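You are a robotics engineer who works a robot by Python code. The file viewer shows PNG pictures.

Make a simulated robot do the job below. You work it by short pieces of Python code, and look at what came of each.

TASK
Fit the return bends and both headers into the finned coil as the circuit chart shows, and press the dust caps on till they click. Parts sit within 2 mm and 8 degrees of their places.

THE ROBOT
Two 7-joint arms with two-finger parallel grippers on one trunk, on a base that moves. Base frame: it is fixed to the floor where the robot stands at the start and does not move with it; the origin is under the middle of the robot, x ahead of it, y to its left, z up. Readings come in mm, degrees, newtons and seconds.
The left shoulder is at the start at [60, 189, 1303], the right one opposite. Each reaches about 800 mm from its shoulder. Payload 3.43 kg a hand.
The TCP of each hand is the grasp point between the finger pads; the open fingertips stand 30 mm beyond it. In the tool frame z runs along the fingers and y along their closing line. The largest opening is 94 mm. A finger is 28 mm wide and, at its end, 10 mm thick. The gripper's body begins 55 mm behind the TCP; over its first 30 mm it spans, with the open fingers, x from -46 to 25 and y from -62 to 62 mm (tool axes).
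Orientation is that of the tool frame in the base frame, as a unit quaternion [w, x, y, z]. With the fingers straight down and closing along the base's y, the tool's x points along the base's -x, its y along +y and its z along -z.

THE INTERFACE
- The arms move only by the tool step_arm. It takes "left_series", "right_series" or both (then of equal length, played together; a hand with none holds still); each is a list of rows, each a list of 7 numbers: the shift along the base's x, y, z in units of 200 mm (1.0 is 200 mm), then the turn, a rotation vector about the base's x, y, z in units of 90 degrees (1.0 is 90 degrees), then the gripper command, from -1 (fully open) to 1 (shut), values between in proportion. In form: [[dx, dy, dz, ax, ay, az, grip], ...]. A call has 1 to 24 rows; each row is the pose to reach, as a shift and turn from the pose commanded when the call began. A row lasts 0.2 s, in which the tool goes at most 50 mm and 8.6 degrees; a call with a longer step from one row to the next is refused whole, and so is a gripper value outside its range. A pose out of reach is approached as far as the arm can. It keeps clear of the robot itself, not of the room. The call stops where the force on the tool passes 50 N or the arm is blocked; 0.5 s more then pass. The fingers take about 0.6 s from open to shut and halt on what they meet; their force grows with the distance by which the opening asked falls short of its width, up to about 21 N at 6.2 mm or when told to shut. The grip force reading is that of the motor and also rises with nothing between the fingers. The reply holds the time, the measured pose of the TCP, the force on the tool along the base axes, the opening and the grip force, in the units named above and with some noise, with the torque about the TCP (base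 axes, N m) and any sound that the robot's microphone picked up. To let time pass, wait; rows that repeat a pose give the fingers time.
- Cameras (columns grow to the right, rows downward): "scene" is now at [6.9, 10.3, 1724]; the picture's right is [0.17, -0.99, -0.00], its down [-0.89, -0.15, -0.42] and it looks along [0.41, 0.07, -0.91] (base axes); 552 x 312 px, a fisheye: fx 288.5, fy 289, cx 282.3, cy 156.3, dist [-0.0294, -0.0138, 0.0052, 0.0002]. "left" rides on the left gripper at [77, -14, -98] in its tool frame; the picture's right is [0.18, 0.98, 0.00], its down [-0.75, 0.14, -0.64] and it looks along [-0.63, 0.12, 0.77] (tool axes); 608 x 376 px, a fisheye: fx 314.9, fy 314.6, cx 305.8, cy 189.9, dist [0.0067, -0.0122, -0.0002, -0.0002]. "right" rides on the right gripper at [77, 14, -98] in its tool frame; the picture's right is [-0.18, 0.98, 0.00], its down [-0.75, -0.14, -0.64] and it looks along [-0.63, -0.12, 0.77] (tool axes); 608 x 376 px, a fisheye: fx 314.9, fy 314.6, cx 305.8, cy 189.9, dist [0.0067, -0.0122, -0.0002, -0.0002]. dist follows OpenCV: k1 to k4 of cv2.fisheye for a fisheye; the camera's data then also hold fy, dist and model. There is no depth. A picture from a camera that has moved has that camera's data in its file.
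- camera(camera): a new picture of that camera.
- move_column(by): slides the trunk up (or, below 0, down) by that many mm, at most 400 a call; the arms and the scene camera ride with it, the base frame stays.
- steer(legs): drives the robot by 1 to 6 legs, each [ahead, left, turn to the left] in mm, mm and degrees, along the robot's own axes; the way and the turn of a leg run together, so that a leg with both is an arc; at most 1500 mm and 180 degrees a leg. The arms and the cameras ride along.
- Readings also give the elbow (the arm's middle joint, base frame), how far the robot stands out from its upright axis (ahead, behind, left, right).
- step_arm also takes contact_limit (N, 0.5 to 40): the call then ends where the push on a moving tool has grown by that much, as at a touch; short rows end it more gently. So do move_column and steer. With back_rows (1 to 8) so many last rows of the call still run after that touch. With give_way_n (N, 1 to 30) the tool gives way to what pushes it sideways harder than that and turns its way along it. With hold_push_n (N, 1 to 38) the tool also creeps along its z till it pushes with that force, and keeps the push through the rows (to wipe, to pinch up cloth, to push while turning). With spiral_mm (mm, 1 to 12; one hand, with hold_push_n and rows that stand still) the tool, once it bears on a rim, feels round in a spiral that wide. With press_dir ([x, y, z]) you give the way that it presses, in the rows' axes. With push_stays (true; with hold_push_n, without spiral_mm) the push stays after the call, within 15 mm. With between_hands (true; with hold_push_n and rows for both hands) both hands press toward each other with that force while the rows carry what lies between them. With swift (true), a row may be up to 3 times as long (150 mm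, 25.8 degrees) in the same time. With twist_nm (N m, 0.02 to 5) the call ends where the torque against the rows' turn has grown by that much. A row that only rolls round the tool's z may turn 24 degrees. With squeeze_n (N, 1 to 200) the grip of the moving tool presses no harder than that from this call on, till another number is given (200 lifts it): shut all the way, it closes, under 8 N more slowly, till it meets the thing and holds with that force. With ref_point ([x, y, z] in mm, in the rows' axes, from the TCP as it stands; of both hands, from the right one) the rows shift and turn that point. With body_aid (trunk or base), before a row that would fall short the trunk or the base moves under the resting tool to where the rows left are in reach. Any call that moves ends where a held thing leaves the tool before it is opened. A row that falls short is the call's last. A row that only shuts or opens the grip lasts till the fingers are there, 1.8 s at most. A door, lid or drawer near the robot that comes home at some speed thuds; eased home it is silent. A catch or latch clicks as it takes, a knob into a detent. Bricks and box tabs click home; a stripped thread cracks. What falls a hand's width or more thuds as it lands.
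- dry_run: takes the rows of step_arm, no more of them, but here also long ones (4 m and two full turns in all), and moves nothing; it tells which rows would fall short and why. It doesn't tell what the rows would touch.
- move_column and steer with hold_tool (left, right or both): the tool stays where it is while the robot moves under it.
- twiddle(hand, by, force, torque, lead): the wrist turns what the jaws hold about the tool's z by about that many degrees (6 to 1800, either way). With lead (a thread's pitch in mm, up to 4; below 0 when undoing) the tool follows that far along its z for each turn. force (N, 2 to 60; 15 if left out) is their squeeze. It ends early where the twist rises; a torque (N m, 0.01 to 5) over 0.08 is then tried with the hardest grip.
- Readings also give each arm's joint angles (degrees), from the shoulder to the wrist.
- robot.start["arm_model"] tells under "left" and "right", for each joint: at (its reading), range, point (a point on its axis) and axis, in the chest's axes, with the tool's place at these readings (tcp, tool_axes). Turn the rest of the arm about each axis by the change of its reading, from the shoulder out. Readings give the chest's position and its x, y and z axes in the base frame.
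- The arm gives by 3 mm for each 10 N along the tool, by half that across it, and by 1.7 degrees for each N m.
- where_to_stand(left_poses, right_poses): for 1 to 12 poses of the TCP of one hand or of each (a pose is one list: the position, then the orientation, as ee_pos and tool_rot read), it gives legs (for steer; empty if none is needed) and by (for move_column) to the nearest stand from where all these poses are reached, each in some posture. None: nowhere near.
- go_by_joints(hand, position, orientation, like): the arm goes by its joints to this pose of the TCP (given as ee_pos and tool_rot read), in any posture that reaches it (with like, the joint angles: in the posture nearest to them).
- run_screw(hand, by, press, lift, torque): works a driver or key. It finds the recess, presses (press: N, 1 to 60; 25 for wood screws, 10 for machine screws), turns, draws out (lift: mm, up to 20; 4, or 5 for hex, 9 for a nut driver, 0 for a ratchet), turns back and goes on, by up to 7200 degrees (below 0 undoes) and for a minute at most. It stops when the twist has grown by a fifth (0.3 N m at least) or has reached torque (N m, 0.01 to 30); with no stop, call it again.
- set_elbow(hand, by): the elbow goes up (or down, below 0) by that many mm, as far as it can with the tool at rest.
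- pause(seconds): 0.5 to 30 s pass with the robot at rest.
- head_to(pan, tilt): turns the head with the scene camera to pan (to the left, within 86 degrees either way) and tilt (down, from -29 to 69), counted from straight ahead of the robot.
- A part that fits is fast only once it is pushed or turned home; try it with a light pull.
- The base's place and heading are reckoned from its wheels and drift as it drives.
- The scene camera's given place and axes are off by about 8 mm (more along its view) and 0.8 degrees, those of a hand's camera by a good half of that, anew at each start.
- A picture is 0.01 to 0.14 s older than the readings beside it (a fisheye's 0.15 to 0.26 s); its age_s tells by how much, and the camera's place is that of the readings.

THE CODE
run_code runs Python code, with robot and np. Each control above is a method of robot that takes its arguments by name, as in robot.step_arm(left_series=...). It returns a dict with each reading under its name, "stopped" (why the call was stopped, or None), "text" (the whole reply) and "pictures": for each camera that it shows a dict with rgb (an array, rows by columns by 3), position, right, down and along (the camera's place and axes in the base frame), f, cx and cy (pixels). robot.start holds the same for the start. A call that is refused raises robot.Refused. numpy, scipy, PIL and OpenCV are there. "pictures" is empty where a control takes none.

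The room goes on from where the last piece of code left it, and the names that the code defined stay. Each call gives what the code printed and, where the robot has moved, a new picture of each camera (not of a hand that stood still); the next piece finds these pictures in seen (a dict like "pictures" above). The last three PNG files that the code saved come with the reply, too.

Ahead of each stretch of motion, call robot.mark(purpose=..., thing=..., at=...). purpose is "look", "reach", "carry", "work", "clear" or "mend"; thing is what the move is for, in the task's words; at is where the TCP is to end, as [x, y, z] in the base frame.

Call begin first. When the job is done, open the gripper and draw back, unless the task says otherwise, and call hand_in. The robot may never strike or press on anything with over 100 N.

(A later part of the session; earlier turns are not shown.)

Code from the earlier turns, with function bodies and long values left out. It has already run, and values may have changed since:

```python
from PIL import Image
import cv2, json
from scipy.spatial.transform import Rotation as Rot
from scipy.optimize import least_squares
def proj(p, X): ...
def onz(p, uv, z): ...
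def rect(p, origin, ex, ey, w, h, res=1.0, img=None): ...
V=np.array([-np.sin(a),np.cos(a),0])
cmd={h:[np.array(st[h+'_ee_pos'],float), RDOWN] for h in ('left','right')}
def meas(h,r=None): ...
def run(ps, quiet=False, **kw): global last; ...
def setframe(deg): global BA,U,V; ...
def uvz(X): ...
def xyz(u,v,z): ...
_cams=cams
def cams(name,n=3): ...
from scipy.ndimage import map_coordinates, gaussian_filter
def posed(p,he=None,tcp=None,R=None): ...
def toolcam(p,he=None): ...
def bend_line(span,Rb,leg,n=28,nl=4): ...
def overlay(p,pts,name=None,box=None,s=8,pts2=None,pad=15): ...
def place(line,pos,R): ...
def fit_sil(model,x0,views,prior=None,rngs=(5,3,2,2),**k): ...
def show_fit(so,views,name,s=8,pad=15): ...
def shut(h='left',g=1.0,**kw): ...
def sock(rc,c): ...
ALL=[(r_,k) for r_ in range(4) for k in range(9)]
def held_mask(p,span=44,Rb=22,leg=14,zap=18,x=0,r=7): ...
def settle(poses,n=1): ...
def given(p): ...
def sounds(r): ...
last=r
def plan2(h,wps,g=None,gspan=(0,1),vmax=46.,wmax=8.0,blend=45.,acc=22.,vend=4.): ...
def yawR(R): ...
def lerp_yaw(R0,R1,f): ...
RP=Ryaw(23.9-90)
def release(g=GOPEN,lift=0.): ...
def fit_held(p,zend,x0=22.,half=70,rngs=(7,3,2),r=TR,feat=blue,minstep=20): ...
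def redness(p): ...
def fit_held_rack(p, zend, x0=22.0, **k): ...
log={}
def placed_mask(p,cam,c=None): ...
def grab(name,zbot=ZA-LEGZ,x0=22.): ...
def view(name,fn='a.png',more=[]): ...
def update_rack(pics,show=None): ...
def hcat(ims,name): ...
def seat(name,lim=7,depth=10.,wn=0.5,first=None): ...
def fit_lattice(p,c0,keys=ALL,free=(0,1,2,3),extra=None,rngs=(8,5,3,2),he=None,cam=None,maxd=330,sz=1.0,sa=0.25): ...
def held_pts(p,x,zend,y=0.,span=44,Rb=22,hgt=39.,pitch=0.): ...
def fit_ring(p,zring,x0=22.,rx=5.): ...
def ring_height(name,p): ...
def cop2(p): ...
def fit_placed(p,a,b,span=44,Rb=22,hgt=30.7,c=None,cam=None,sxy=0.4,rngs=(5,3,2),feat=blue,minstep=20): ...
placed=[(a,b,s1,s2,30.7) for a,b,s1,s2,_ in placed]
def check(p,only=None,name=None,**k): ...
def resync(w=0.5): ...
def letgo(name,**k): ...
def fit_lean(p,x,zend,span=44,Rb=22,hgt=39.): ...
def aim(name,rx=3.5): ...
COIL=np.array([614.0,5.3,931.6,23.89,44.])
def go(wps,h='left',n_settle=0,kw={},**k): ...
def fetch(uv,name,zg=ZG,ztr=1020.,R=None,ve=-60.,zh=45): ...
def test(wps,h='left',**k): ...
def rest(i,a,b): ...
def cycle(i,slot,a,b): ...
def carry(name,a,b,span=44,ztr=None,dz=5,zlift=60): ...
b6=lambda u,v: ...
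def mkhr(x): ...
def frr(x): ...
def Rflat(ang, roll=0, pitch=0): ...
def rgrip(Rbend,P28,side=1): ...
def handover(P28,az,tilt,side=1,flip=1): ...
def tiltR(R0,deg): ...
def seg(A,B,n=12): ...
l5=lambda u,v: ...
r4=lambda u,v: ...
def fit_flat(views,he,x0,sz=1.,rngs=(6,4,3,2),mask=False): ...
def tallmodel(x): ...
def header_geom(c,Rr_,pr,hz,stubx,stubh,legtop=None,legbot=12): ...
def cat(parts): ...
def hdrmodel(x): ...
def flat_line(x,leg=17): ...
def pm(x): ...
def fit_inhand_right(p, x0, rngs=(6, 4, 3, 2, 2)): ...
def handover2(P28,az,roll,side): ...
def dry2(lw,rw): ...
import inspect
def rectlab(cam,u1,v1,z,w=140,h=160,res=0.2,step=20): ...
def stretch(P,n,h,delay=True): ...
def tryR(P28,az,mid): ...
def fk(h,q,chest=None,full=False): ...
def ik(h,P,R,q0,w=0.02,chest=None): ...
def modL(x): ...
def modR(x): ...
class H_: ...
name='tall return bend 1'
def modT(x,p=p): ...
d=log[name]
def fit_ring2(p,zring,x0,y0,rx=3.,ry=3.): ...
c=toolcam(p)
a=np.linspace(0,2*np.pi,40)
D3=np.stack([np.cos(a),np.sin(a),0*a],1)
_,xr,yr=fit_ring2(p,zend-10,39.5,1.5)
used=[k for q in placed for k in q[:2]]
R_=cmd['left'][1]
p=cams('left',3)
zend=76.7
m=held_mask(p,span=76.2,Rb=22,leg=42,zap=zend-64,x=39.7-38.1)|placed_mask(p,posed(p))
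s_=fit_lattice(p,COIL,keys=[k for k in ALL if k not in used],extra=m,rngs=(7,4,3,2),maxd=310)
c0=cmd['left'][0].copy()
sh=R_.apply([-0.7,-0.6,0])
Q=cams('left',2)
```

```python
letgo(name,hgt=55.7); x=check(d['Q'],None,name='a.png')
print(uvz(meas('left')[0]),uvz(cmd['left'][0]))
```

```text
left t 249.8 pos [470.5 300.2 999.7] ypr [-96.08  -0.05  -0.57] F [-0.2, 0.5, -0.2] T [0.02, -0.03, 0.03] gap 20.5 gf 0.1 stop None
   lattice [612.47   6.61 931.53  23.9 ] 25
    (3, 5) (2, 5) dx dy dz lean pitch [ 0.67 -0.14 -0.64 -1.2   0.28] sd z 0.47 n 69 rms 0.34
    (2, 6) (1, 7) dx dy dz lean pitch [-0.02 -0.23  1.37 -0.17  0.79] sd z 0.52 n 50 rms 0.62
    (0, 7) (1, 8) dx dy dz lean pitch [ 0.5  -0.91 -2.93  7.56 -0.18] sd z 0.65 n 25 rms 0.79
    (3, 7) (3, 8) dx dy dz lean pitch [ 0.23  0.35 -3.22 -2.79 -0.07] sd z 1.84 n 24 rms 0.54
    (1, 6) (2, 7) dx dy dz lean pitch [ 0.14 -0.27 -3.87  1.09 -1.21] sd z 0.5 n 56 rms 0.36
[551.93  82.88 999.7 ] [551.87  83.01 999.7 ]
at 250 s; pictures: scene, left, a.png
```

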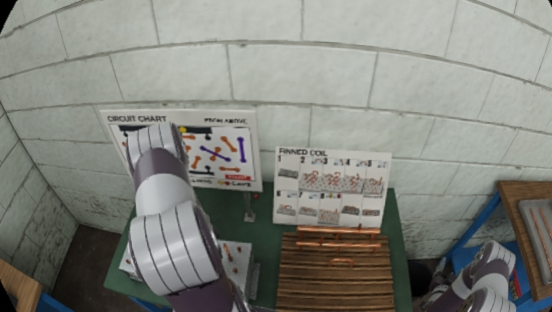

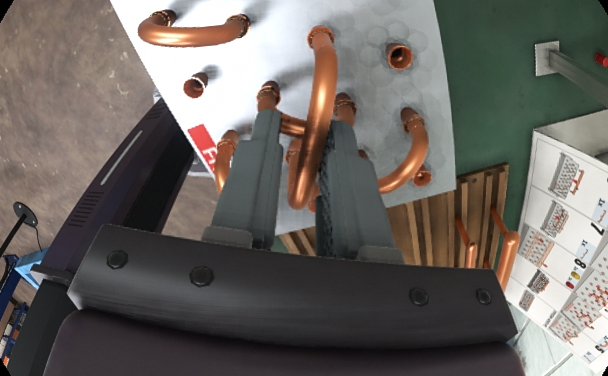

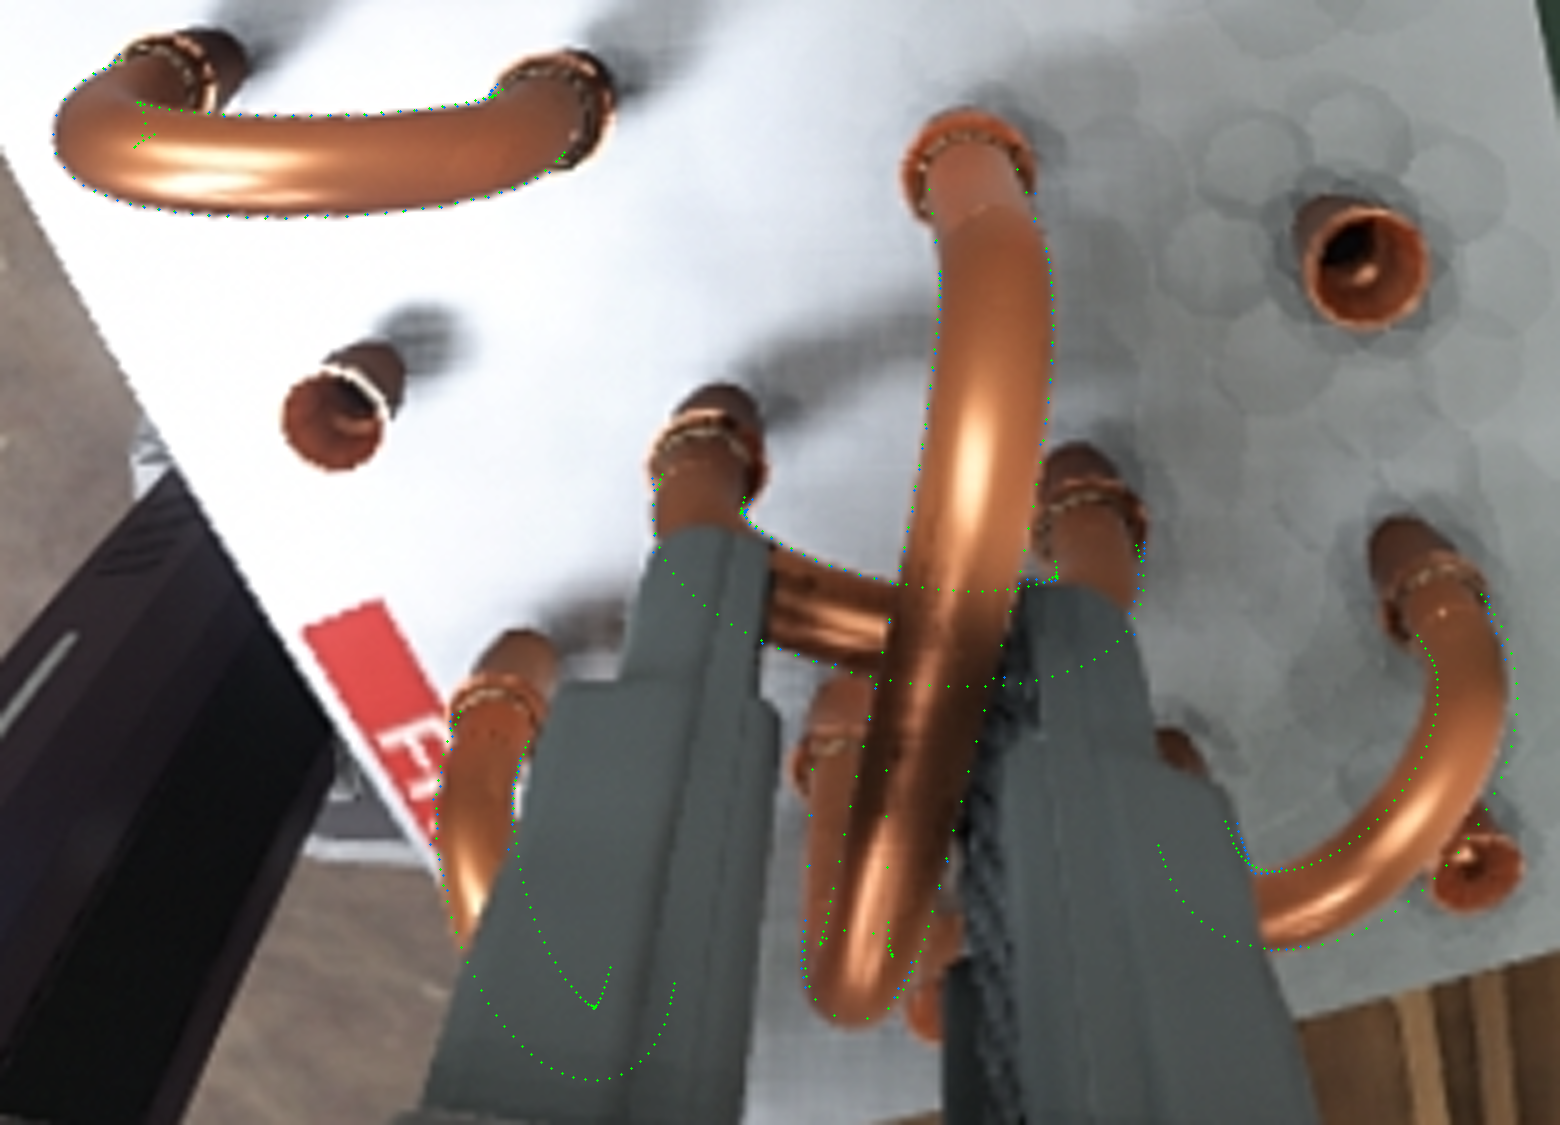

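```python
placed[-1]=placed[-1][:4]+(52.3,)
name='tall return bend 2'
p0=uvz(cmd['left'][0]); R0=cmd['left'][1]; tg=xyz(624.6,-331.6,884.)
robot.mark(purpose='reach',thing=name,at=tg.tolist())
r=go([(xyz(p0[0]+2,p0[1]-1,1042),None,30),(xyz(585,-70,1035),lerp_yaw(R0,RP,0.5)),(xyz(624.6,-331.6,940),RP),(tg,None,14)],blend=34,n_settle=1,vend=3)
p=cams('left',3); print(uvz(p['tcp']))
C0,T0=bend_line(76.2,22,30,n=28,nl=6)
def modT(x,p):
    Rr_=Rot.from_euler('z',BA+90,degrees=True)*Rot.from_euler('x',x[2],degrees=True)
    return [(0,posed(p),*place((C0+[0,0,61.5],T0),xyz(x[0],x[1],808),Rr_),4.66)]
so=fit_sil(lambda x:modT(x,p),np.array([624.9,-331.6,0]),[p],prior=lambda x:np.array([(x[0]-624.9)/2.,(x[1]+331.6)/3,x[2]/4]),rngs=(6,4,3,2)); print(so.x,so.rms,so.n,so.sd)
show_fit(so,[p],'a.png',s=5,pad=30)
```

```text
left t 254.1 pos [707.  -50.9 883.4] ypr [-66.33  -0.48  -0.31] F [0.1, -0.1, 0.2] T [-0.06, -0.02, -0.03] gap 20.5 gf 0.1 stop None
   rows 17 cmd-meas [-1.53  2.02  0.6 ]
[ 625.17 -334.06  883.4 ]
[ 624.71 -332.09    0.57] 0.4100608640371098 71 [0.22 0.41 0.2 ]
at 254 s; pictures: scene, left, a.png
```

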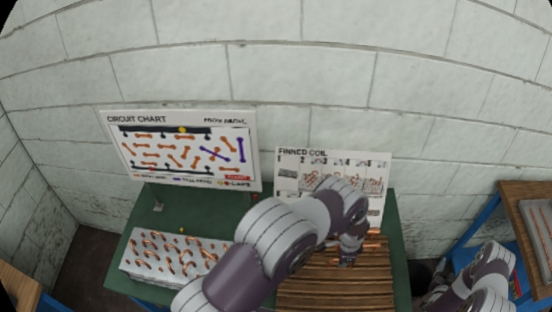

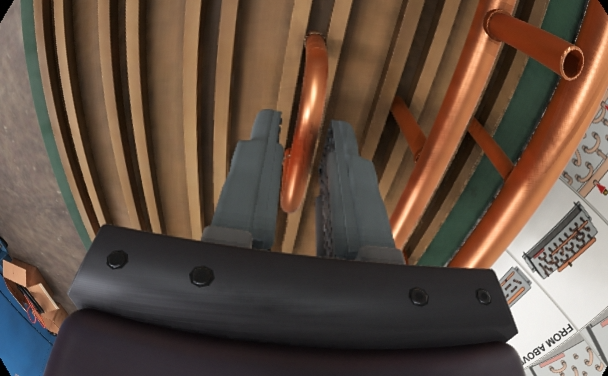

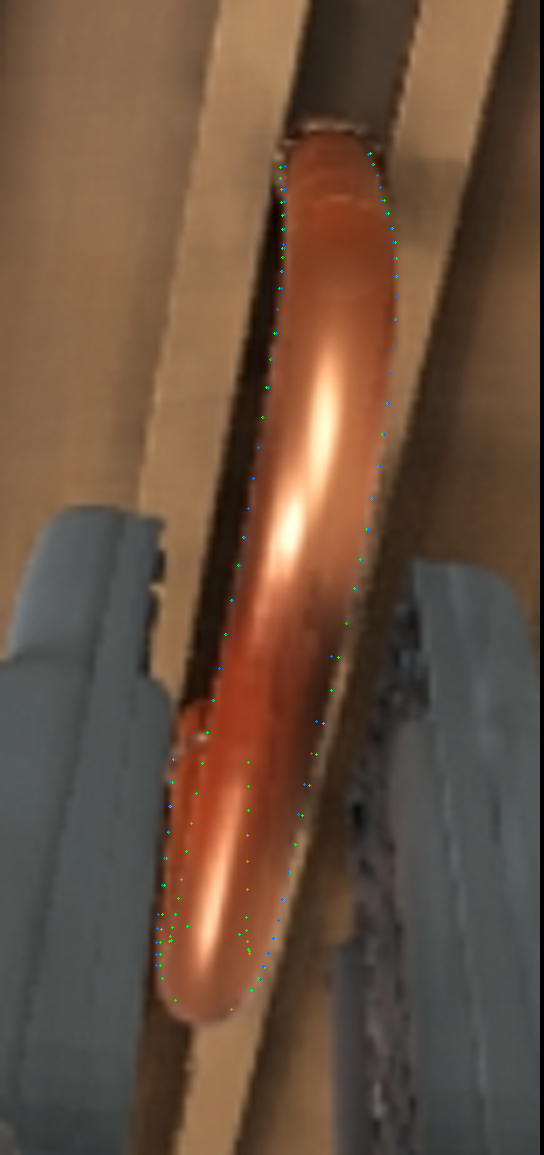

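```python
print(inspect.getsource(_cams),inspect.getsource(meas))
r=shut('left',1.0); print(r['left_finger_gap'])
p=cams('left',3); print(uvz(p['tcp']),uvz(cmd['left'][0]))
zend=p['tcp'][2]-808.3
print(zend,fit_ring2(p,zend-10,39.5,0.),fit_lean(p,39.5,zend,76.2,22,61.5))
```

```text
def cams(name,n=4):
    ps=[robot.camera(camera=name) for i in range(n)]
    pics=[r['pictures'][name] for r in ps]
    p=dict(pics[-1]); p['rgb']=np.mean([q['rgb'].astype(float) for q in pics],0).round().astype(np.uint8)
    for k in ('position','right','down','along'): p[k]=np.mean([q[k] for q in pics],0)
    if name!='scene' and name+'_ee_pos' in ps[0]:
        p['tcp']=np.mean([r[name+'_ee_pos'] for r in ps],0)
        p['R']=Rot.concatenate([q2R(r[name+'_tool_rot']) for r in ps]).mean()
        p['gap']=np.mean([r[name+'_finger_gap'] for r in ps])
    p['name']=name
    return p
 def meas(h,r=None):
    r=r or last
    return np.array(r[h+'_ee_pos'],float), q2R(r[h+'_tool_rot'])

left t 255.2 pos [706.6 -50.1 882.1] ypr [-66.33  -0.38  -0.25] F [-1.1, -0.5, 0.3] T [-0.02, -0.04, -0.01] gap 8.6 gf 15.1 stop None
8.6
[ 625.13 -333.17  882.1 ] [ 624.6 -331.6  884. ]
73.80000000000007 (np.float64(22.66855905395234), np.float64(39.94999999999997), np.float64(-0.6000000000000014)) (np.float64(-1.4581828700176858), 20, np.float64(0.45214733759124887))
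at 255 s; pictures: scene, left
```

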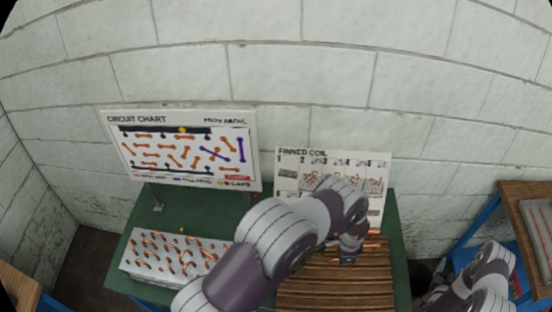

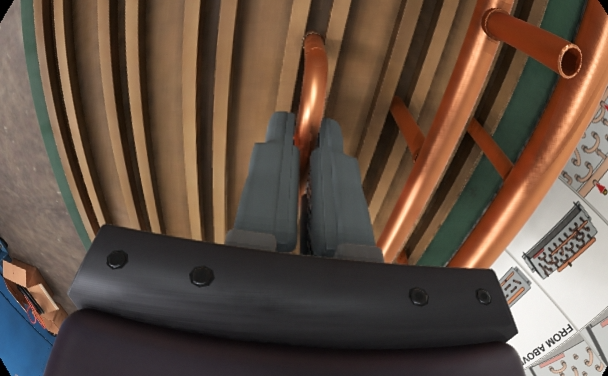

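```python
for k,v in log.items():
    for kk in ('G','H','Q'):
        if kk in v and ('tall' in k or '12' in k or '11' in k or '10' in k):
            q=v[kk]; print(k,kk,q['R'].inv().apply(q['position']-q['tcp']))
q=cams('left',3); print(q['R'].inv().apply(q['position']-q['tcp']), p['R'].inv().apply(p['position']-p['tcp']))
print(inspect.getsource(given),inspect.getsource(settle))
```

```text
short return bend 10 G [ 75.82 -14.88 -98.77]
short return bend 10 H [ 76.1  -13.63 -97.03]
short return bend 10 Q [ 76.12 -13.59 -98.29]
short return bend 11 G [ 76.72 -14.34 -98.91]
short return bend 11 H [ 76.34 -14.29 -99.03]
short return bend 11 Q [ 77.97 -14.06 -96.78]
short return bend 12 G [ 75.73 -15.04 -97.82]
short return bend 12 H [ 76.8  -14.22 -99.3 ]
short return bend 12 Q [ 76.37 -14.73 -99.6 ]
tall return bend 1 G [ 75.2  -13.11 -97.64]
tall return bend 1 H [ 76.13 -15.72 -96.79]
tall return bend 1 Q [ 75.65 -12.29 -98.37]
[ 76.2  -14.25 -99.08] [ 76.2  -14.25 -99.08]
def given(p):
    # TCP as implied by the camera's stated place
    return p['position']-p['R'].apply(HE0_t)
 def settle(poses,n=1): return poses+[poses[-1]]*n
at 255 s; pictures: none, as the robot has not moved
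```

```python
hh=H_(); hh.x=np.array([39.8,-0.7]); hh.uv=np.zeros((1,2)); hh.e=np.zeros((1,2)); hh.ok=np.array([True])
zend=74.3
log[name]=dict(G=p,h=hh,zend=zend,hgt=61.5,Rb=22,ringh=10); d=log[name]
carry(name,(2,8),(0,8),span=76.2,dz=6,ztr=1054.)
p=d['H']; print(last['left_finger_gap'],fit_ring2(p,zend-10,39.5,0.))
for k in ((2,8),(0,8)): print(k,p['R'].inv().apply(sock(k,d['s'].c)-p['tcp']))
_,xr,yr=fit_ring2(p,zend-10,39.5,0.); c=toolcam(p)
hcat([overlay(p,d['s'].uv,box=(180,0,480,230),s=4,pts2=d['s'].e[d['s'].ok]),overlay(p,proj(c,np.array([xr,yr,zend-10])+5.4*D3),pts2=proj(posed(p),sock((2,8),d['s'].c)+6.6*D3),s=16,pad=10)],'a.png')
```

```text
left t 259.6 pos [ 527.   240.8 1012.4] ypr [23.9  -0.24  0.52] F [0.2, 0.4, -0.5] T [-0.04, -0.04, 0.01] gap 8.6 gf 14.9 stop None
   rows 20 cmd-meas [-1.81 -0.33 -0.5 ]
   ring x 42.64 q 20.2 lean y -3.93 64 (grasp [39.8 -0.7] )
   lattice [613.38   7.15 931.56  23.89] rms 0.1 15 err tool [-0.32  3.86  6.57] dyaw -0.01
8.6 (np.float64(16.57933675610261), np.float64(42.349999999999945), np.float64(0.29999999999999805))
(2, 8) [42.83  1.06 80.53]
(0, 8) [-33.38   1.04  81.1 ]
at 260 s; pictures: scene, left, a.png
```

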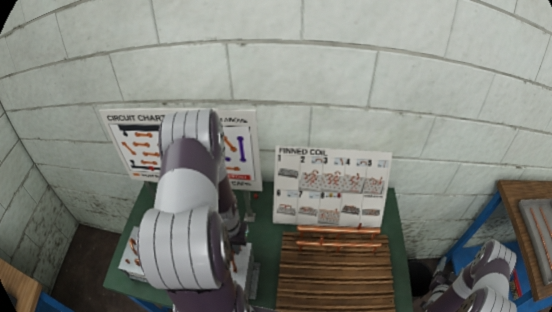

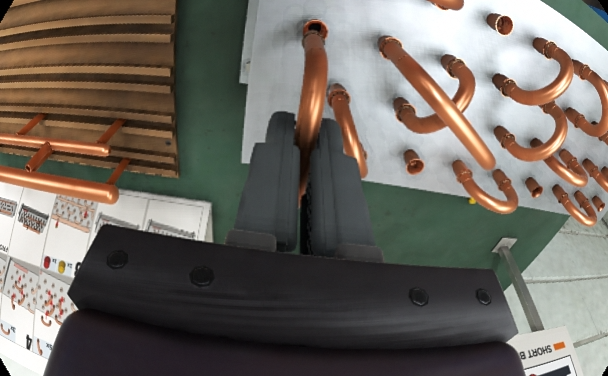

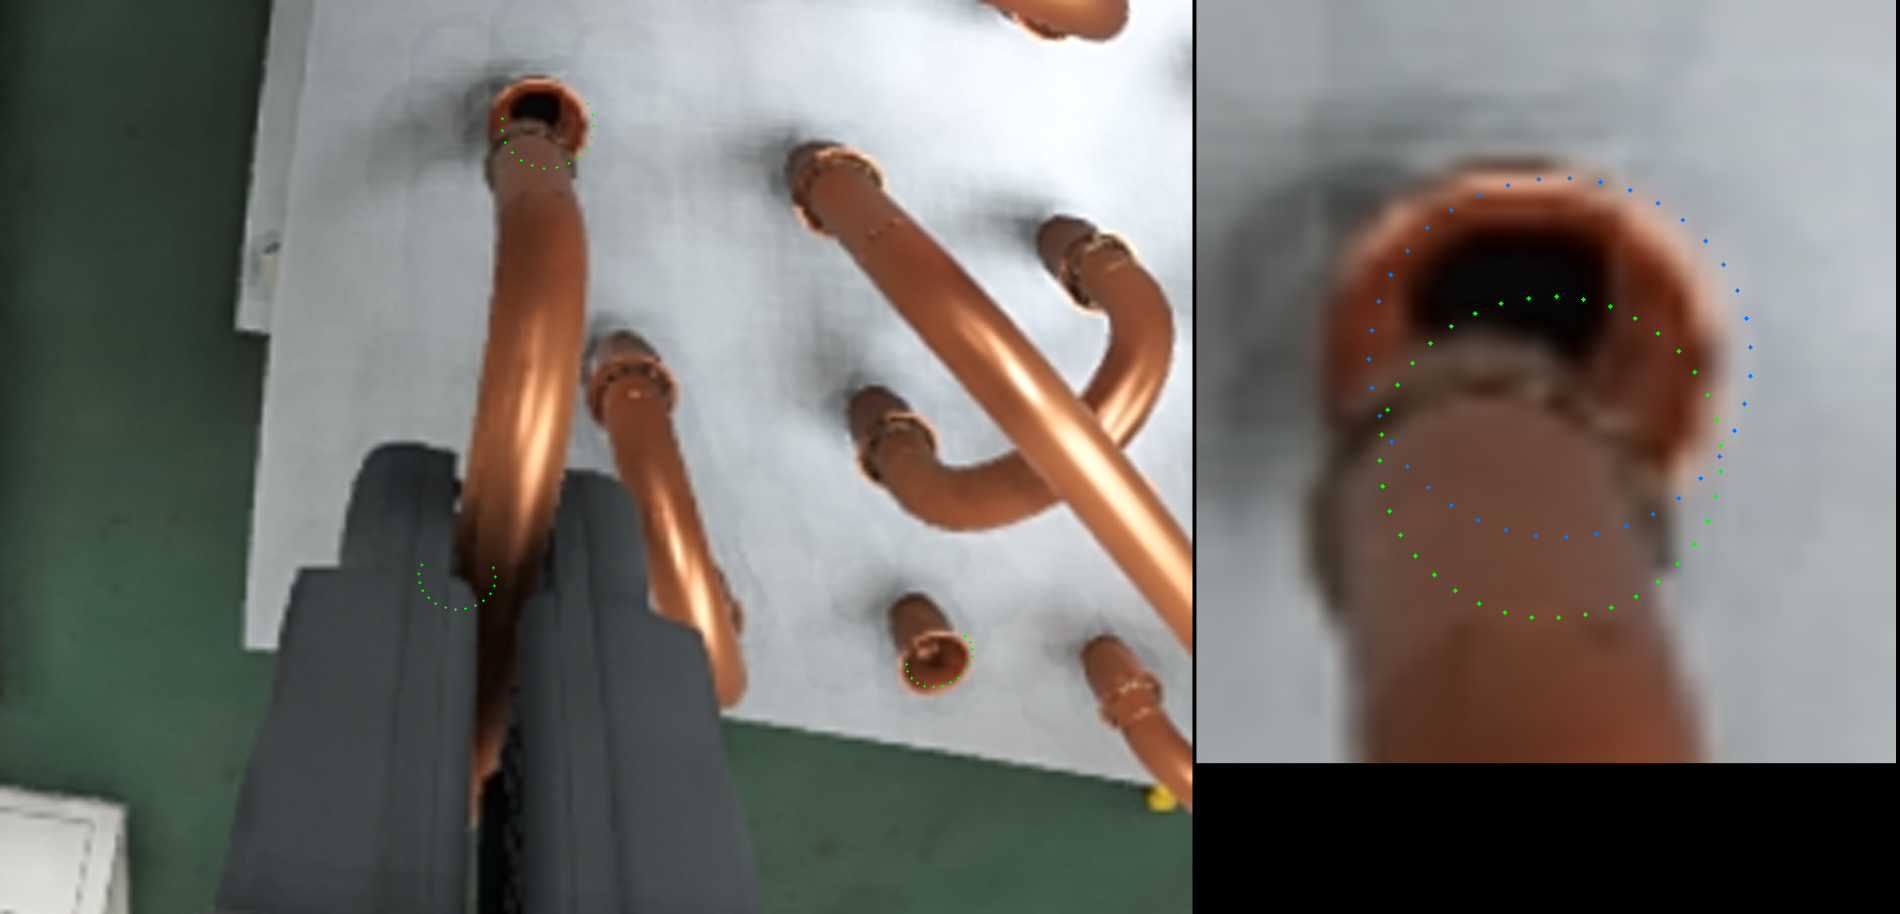

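```python
R_=cmd['left'][1]; c0=cmd['left'][0].copy(); sh=R_.apply([2.8,1.0,0])
robot.mark(purpose='carry',thing=name,at=(c0+sh-[0,0,16]).tolist())
r=run({'left':[(c0+sh+[0,0,-2.5],R_,1.0)]*2})
p=cams('left',3); c=toolcam(p)
def show_near(p,leg,zring,sockt,name='a.png',s=18):
    c=toolcam(p); A=proj(c,np.array([leg[0],leg[1],zring])+5.4*D3); B=proj(c,np.asarray(sockt)+6.6*D3)
    return overlay(p,A,name,pts2=B,s=s,pad=10)
def fit_sock(p,x0,half=(-100,100),rng=(5,3,2)):
    """outer rim of one socket in the tool frame, at fixed depth; uses the arc on the camera's side"""
    c=toolcam(p); a=np.radians(np.linspace(*half,31)); D=np.stack([np.cos(a),np.sin(a),0*a],1); A=p['rgb'].astype(float)+8
    F=gaussian_filter(100*np.log(A[...,0]/A[...,2]),0.4)
    f=lambda C,r:map_coordinates(F,proj(c,C+r*D)[:,::-1].T,order=1)
    G=[(np.mean(np.clip(f(np.array([x,y,x0[2]]),6.2)-f(np.array([x,y,x0[2]]),7.5),-10,60)),x,y) for x in np.arange(x0[0]-4,x0[0]+4,0.15) for y in np.arange(x0[1]-4,x0[1]+4,0.15)]
    return max(G)
zs=p['R'].inv().apply(sock((2,8),COIL)-p['tcp'])[2]; q=fit_sock(p,[39.8,-1.2,zs]); print(zs,q)
show_near(p,(39.6,-1.1),zend-10,[q[1],q[2],zs]);
```

```text
left t 260.9 pos [ 522.9  239.7 1009.6] ypr [23.9  -0.24  0.52] F [0.0, -0.2, -0.9] T [-0.01, 0.03, 0.02] gap 8.6 gf 14.9 stop None
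77.70853812724611 (np.float64(57.93058544959742), np.float64(39.54999999999996), np.float64(-1.4499999999999913))
at 261 s; pictures: scene, left, a.png
```

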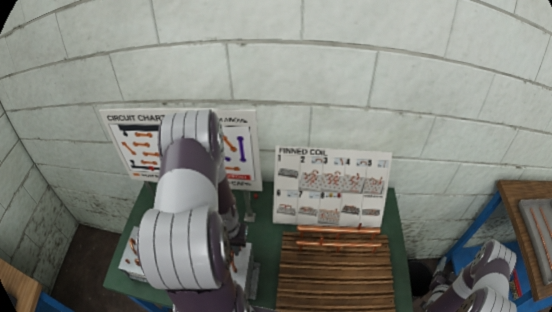

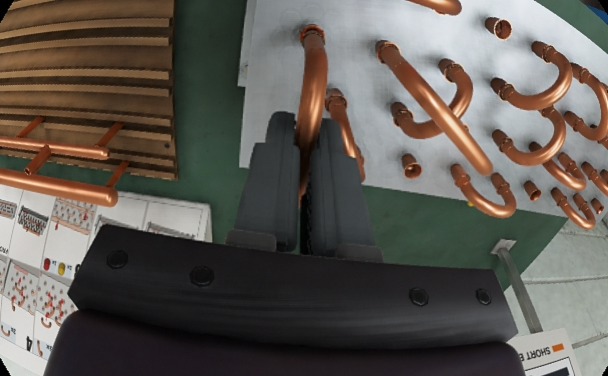

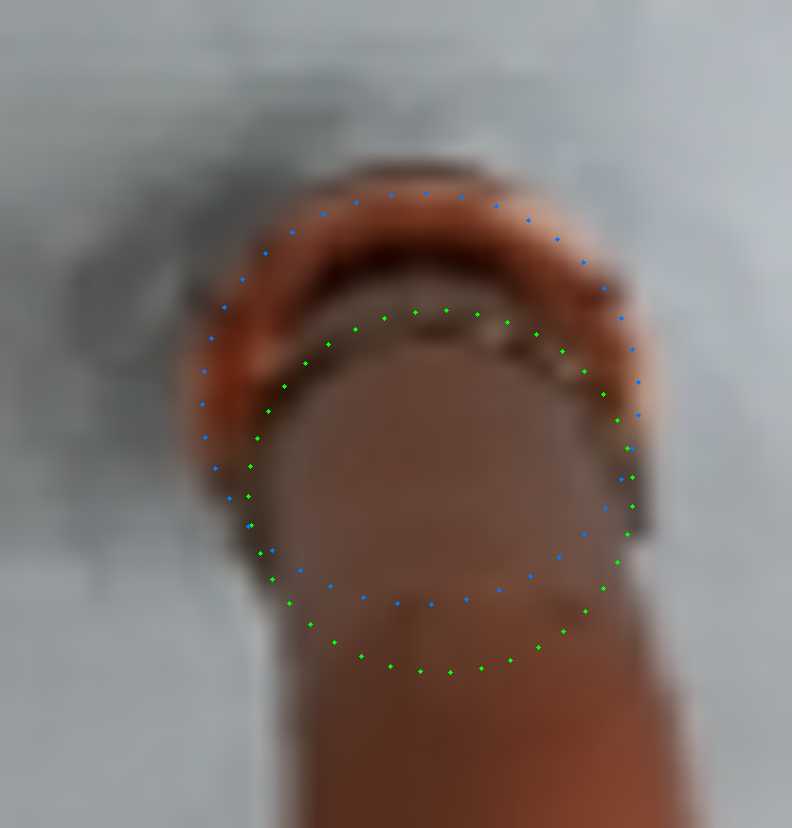

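```python
c0=cmd['left'][0].copy()
robot.mark(purpose='work',thing=name,at=(c0-[0,0,13]).tolist())
r=run({'left':[(c0+[0,0,dz],R_,1.0) for dz in (-3,-7,-11,-15,-19)]},contact_limit=6)
ze=meas('left')[0][2]-zend; print('ends at',ze)
if r['stopped']: cmd['left'][0][:2]=c0[:2]
if r['stopped'] and ze<925:
    letgo(name,hgt=52.3); Q=d['Q']
else: Q=cams('left',2)
overlay(Q,np.array([[0,0]]),'a.png',box=(230,0,450,230),s=5);
```

```text
left t 262.3 pos [524.1 239.4 997. ] ypr [23.79 -0.24  0.52] F [0.6, 0.2, -0.2] T [-0.02, 0.01, -0.01] gap 8.6 gf 15.1 stop stopped in row 5 (left hand): the force on the tool changed by as much as was asked; the commanded pose now lies on the row's line, as far along as the tool got
ends at 922.7
left t 262.9 pos [523.1 239.6 998.9] ypr [23.77 -0.04  0.36] F [0.0, -0.2, -0.8] T [0.01, -0.03, 0.0] gap 20.3 gf 0.0 stop None
at 263 s; pictures: scene, left, a.png
```

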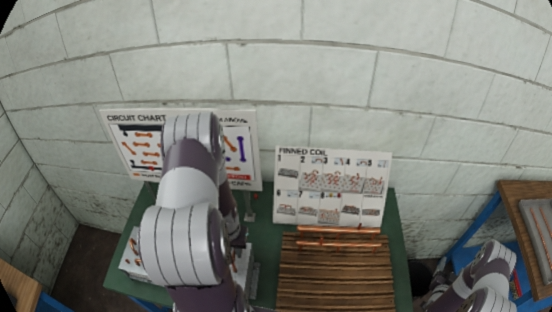

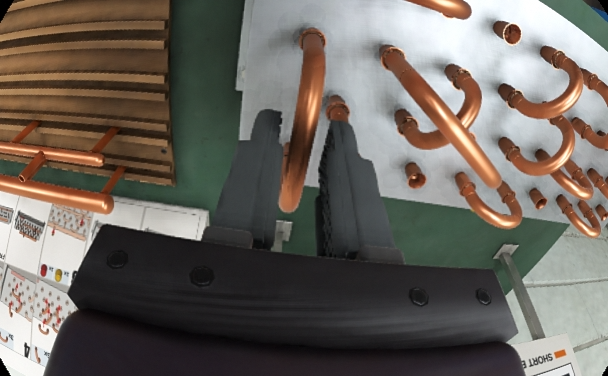

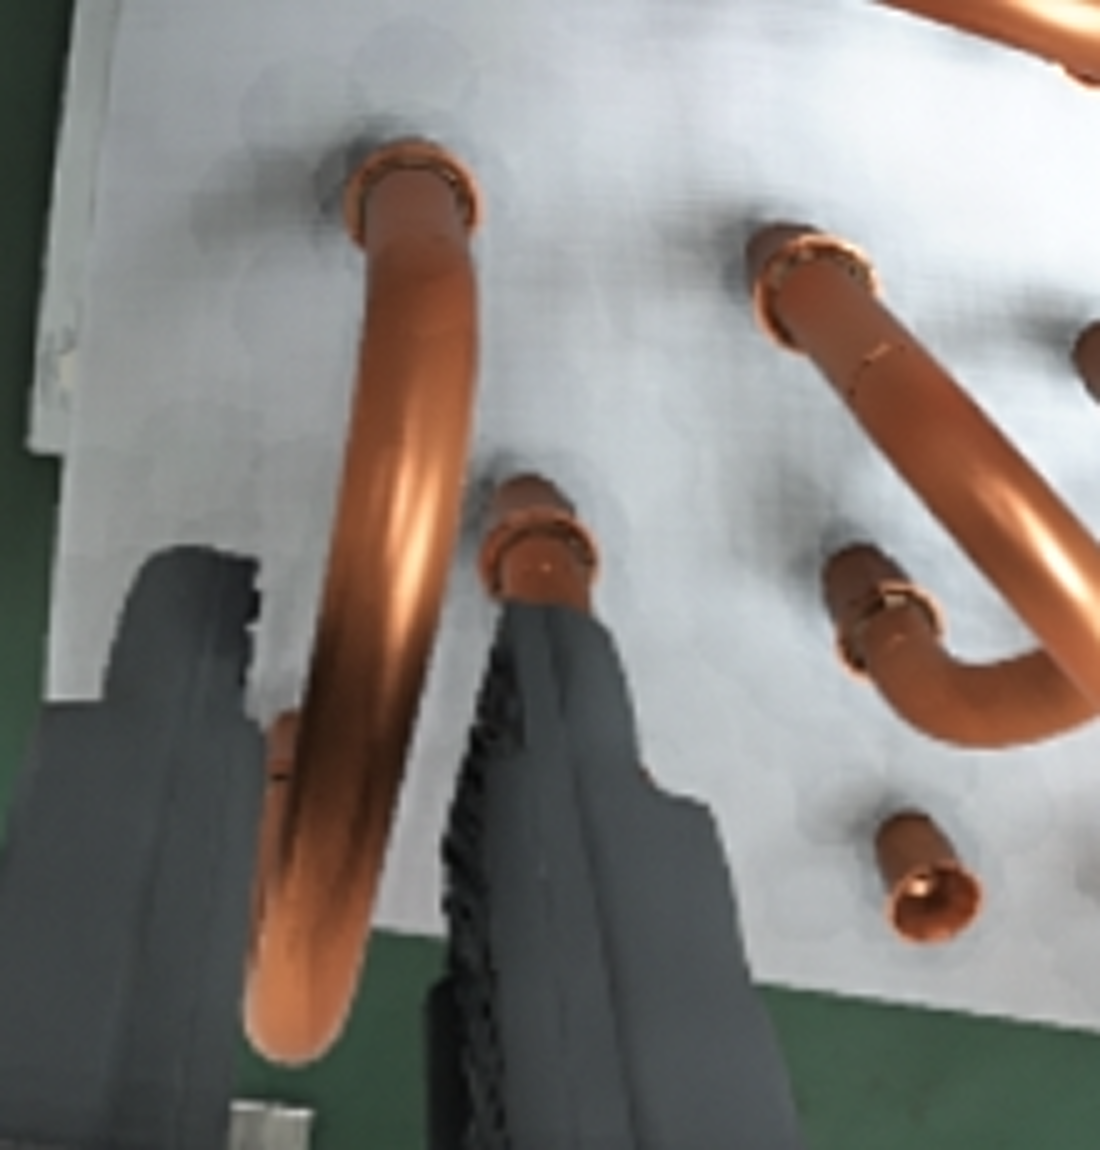

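```python
pics=[(k+kk,v[kk]) for k,v in log.items() for kk in ('G','H','Q') if kk in v]
def blob(p,X,kind,R=14):
    cam=posed(p); q=proj(cam,np.array([X]))[0]
    if np.dot(X-cam['position'],cam['along'])<20 or not(8<q[0]<600 and 8<q[1]<368): return None
    x0,y0=int(max(q[0]-R,0)),int(max(q[1]-R,0)); A=p['rgb'][y0:int(q[1]+R),x0:int(q[0]+R)].astype(float)+5
    m=((A[...,0]/A[...,1]>2.6)&(A[...,0]/A[...,2]>2.2)&(A[...,2]/A[...,1]>0.8)&(A[...,0]>50)) if kind=='red' else ((A[...,1]/A[...,2]>2.2)&(A[...,0]/A[...,1]<1.4)&(A[...,0]>70))
    if m.sum()<12: return None
    yy,xx=np.nonzero(m); return np.array([xx.mean()+x0,yy.mean()+y0]),int(m.sum())
CAP={}
for kind,X in (('red',xyz(918,-3,808)),('yellow',xyz(728,272,808))):
    obs=[];ims=[]
    for n_,p in pics:
        b=blob(p,X,kind)
        if b is not None: obs.append((posed(p),b[0],n_,b[1],p))
    print(kind,len(obs))
    if len(obs)>1:
        f=lambda x:np.concatenate([proj(o[0],np.array([x]))[0]-o[1] for o in obs])
        s=least_squares(f,X,loss='soft_l1',f_scale=0.7); print(uvz(s.x)); CAP[kind]=(s.x,obs)
        for o,e in zip(obs,s.fun.reshape(-1,2)): print('  ',o[2],o[1].round(1),o[3],e.round(1),uvz(o[0]['position']).round(0),uvz(onz(o[0],o[1],808.)).round(0))
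```

```text
red 9
[917.81   1.2  807.31]
   short return bend 6H [488.7 219.8] 41 [-0.  -1.1] [ 605.  232. 1093.] [[918.  -0. 808.]]
   short return bend 6Q [496.5 224.1] 40 [-0.2 -0.7] [ 605.  231. 1078.] [[918.   1. 808.]]
   short return bend 7H [485.1 251.7] 23 [1. 0.] [ 567.  302. 1092.] [[915.   2. 808.]]
   short return bend 7Q [489.  258.4] 50 [-0.5  0. ] [ 568.  302. 1077.] [[918.   2. 808.]]
   short return bend 8H [ 38.  191.8] 29 [-0.3  0.7] [ 460.  170. 1090.] [[914.   2. 808.]]
   short return bend 8Q [ 34.3 198.3] 47 [-0.4  1.4] [ 459.  168. 1075.] [[912.   2. 808.]]
   short return bend 12H [580.7 172.2] 40 [-0.   0.1] [ 488.  123. 1082.] [[917.   2. 808.]]
   short return bend 12Q [585.9 177.7] 47 [-0.4  0.1] [ 486.  124. 1070.] [[918.   2. 808.]]
   tall return bend 1H [591.9  54.9] 69 [-0.4  0.7] [ 586.  153. 1111.] [[918.   2. 808.]]
yellow 7
[721.71 269.43 812.15]
   short return bend 2H [431.9 128.7] 195 [ 0.4 -0.6] [ 568.  388. 1091.] [[724. 267. 808.]]
   short return bend 2Q [438.1 133.4] 213 [-1. -0.] [ 567.  386. 1078.] [[725. 268. 808.]]
   short return bend 3H [411.4 101.8] 225 [0.2 1.3] [ 602.  364. 1084.] [[723. 269. 808.]]
   short return bend 3Q [411.5 106.5] 244 [ 0.3 -0. ] [ 605.  364. 1073.] [[723. 268. 808.]]
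   short return bend 7H [461.1  53.1] 169 [0.7 0.2] [ 567.  302. 1092.] [[723. 269. 808.]]
   short return bend 7Q [468.1  56.9] 208 [-0.3 -0. ] [ 568.  302. 1077.] [[724. 269. 808.]]
   tall return bend 2H [471.1 200.3] 28 [ 0.6 -2.6] [ 505.   -6. 1109.] [[729. 275. 808.]]
at 263 s; pictures: none, as the robot has not moved
```

```python
def crop(p,X,hw=70,hh=70,s=5,pts=None):
    cam=posed(p); q=proj(cam,np.array([X]))[0]; x0=int(np.clip(q[0]-hw,0,608-2*hw)); y0=int(np.clip(q[1]-hh,0,376-2*hh))
    return overlay(p,proj(cam,pts) if pts is not None else np.array([[0,0]]),box=(x0,y0,x0+2*hw,y0+2*hh),s=s)
D_=dict(pics)
post=np.array([xyz(837+a,11+b,z) for a in(-8,8) for b in(-8,8) for z in (800,850,900,950,985)]+[xyz(828,v,985) for v in range(-55,200,15)]+[xyz(817,-85,798),xyz(974,-85,798)])
hcat([crop(D_[k],xyz(880,0,880),hw=75,hh=85,s=4,pts=post) for k in ('short return bend 6Q','short return bend 7Q','tall return bend 1H')],'a.png')
hcat([crop(D_[k],xyz(880,0,880),hw=75,hh=85,s=4,pts=post) for k in ('short return bend 8Q','short return bend 12Q','short return bend 3Q')],'b.png')
hcat([crop(D_[k],CAP['red'][0],hw=14,hh=14,s=16) for k in ('short return bend 12Q','tall return bend 1H')]+[crop(D_[k],CAP['yellow'][0],hw=14,hh=14,s=16) for k in ('short return bend 2Q','short return bend 3Q')],'c.png')
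```

```text
at 263 s; pictures: a.png, b.png, c.png
```

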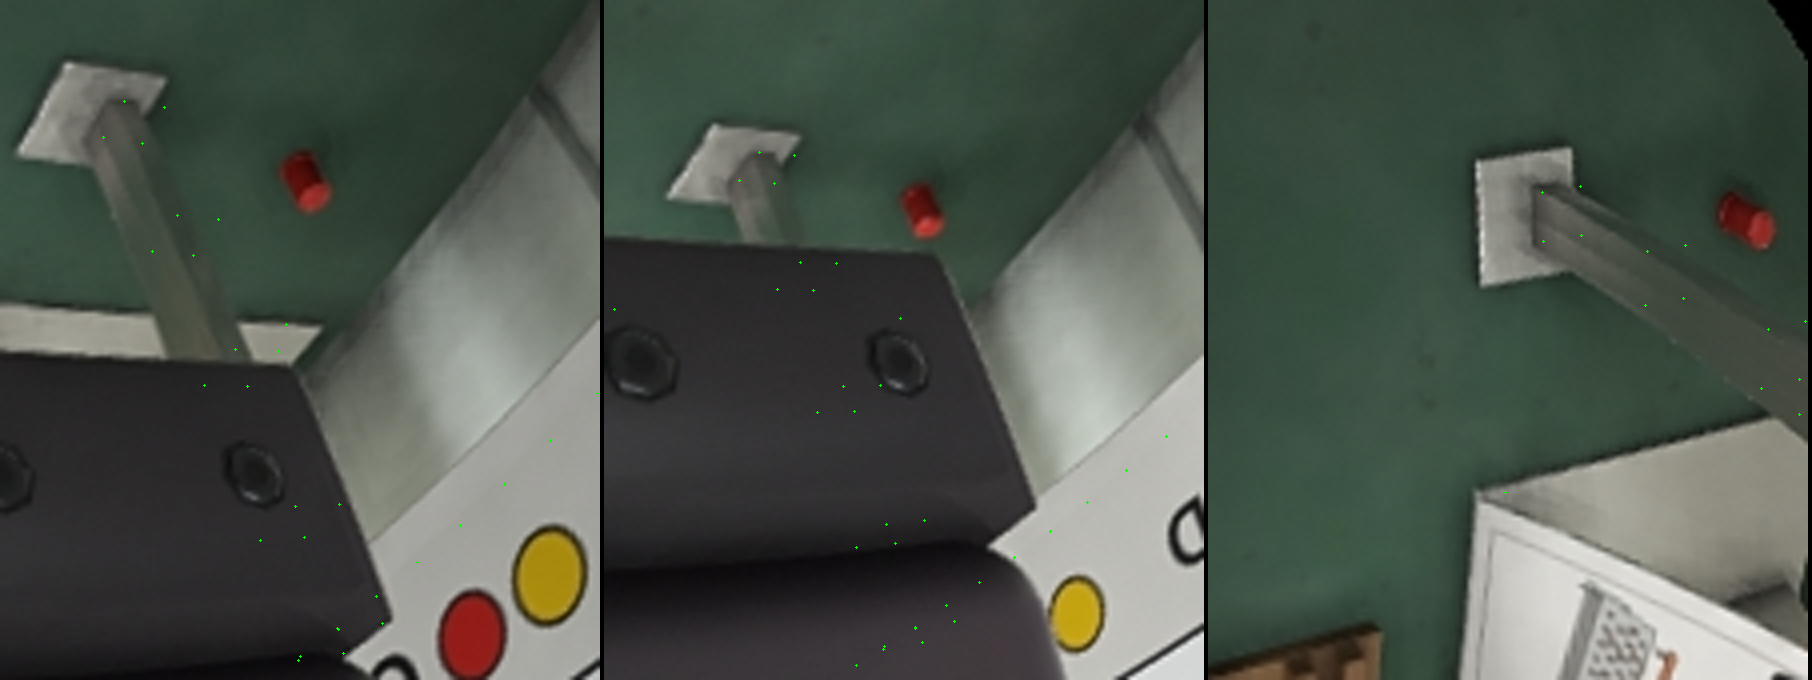

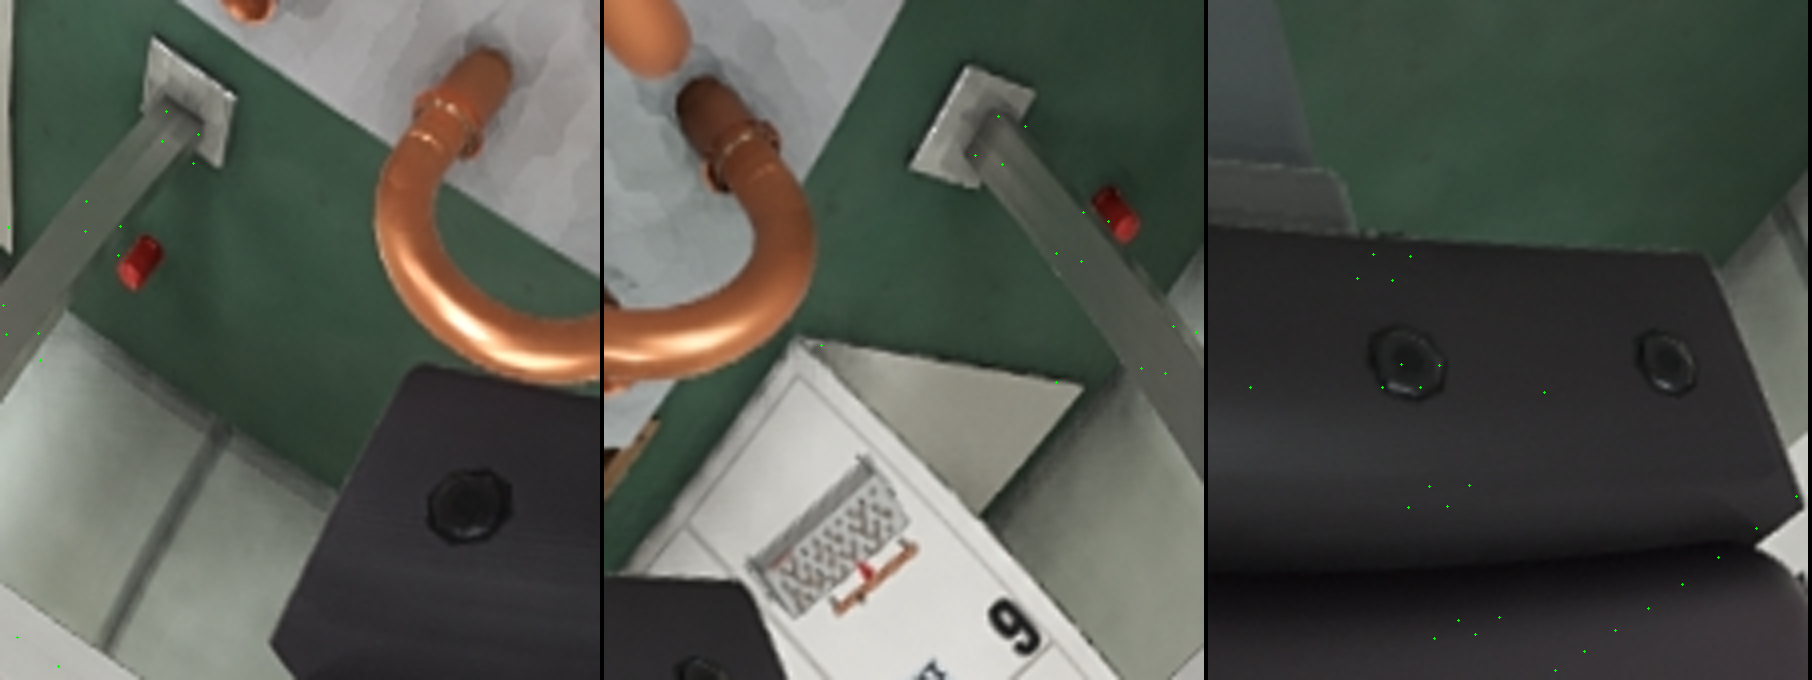

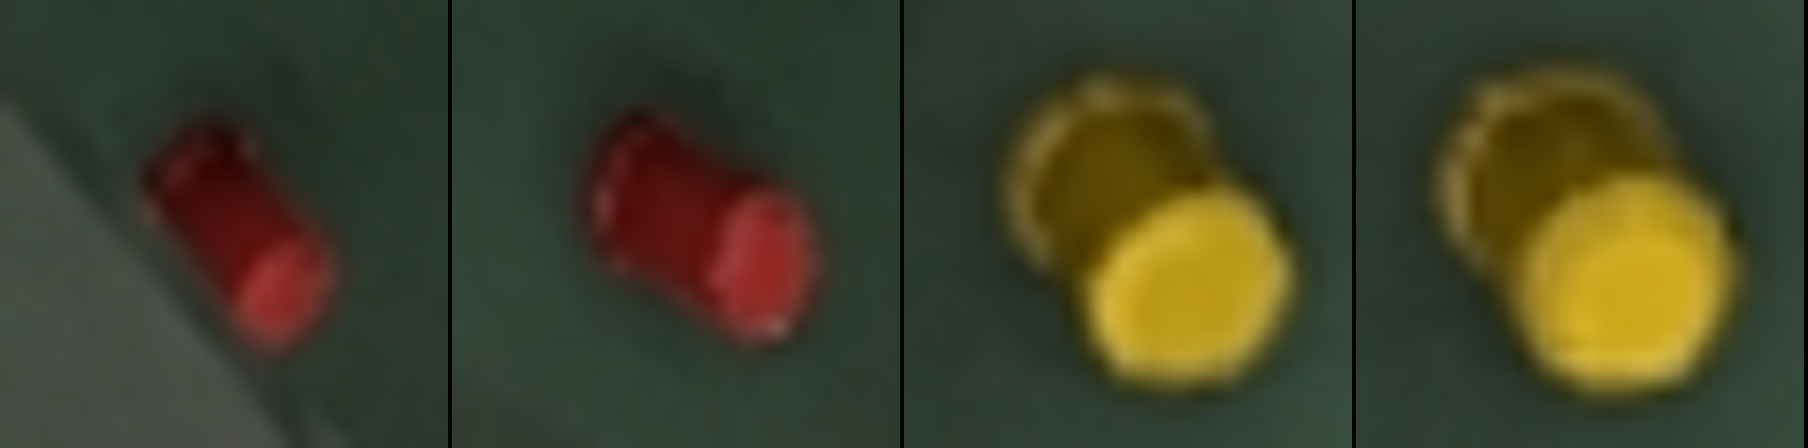

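```python
def rectu(cam,u,v1,z1,w,h,res=0.6):
    im=np.ascontiguousarray(rect(cam,xyz(u,v1,z1),-V,np.array([0,0,-1.]),w,h,res))
    for vv in range(int(v1),int(v1-w)-1,-50):
        x=int((v1-vv)/res); cv2.line(im,(x,0),(x,12),(255,0,0),1); cv2.putText(im,str(vv),(x+2,24),0,0.4,(255,0,0),1)
    for zz in range(int(z1),int(z1-h)-1,-20):
        y=int((z1-zz)/res); cv2.line(im,(0,y),(12,y),(255,0,0),1); cv2.putText(im,str(zz),(14,y+4),0,0.4,(255,0,0),1)
    return im
ks=('short return bend 6Q','short return bend 7Q','short return bend 8Q','short return bend 9Q','short return bend 2Q','short return bend 5Q')
ks=[k for k in ks if k in D_]
print([(k,uvz(posed(D_[k])['position']).round(0)) for k in ks])
ims=[rectu(posed(D_[k]),824,250,1040,360,260) for k in ks]
while len(ims)<6: ims.append(ims[0]*0)
Image.fromarray(np.vstack([np.hstack(ims[:3]),np.hstack(ims[3:])])).save('a.png')
ims=[rectlab(posed(D_[k]),990,110,800.,w=220,h=200,res=0.4) for k in ('short return bend 6Q','short return bend 8Q','tall return bend 1H')]
hcat(ims,'b.png')
```

```text
[('short return bend 6Q', array([ 605.,  231., 1078.])), ('short return bend 7Q', array([ 568.,  302., 1077.])), ('short return bend 8Q', array([ 459.,  168., 1075.])), ('short return bend 9Q', array([ 489.,  196., 1079.])), ('short return bend 2Q', array([ 567.,  386., 1078.])), ('short return bend 5Q', array([ 492.,  389., 1075.]))]
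at 263 s; pictures: a.png, b.png
```

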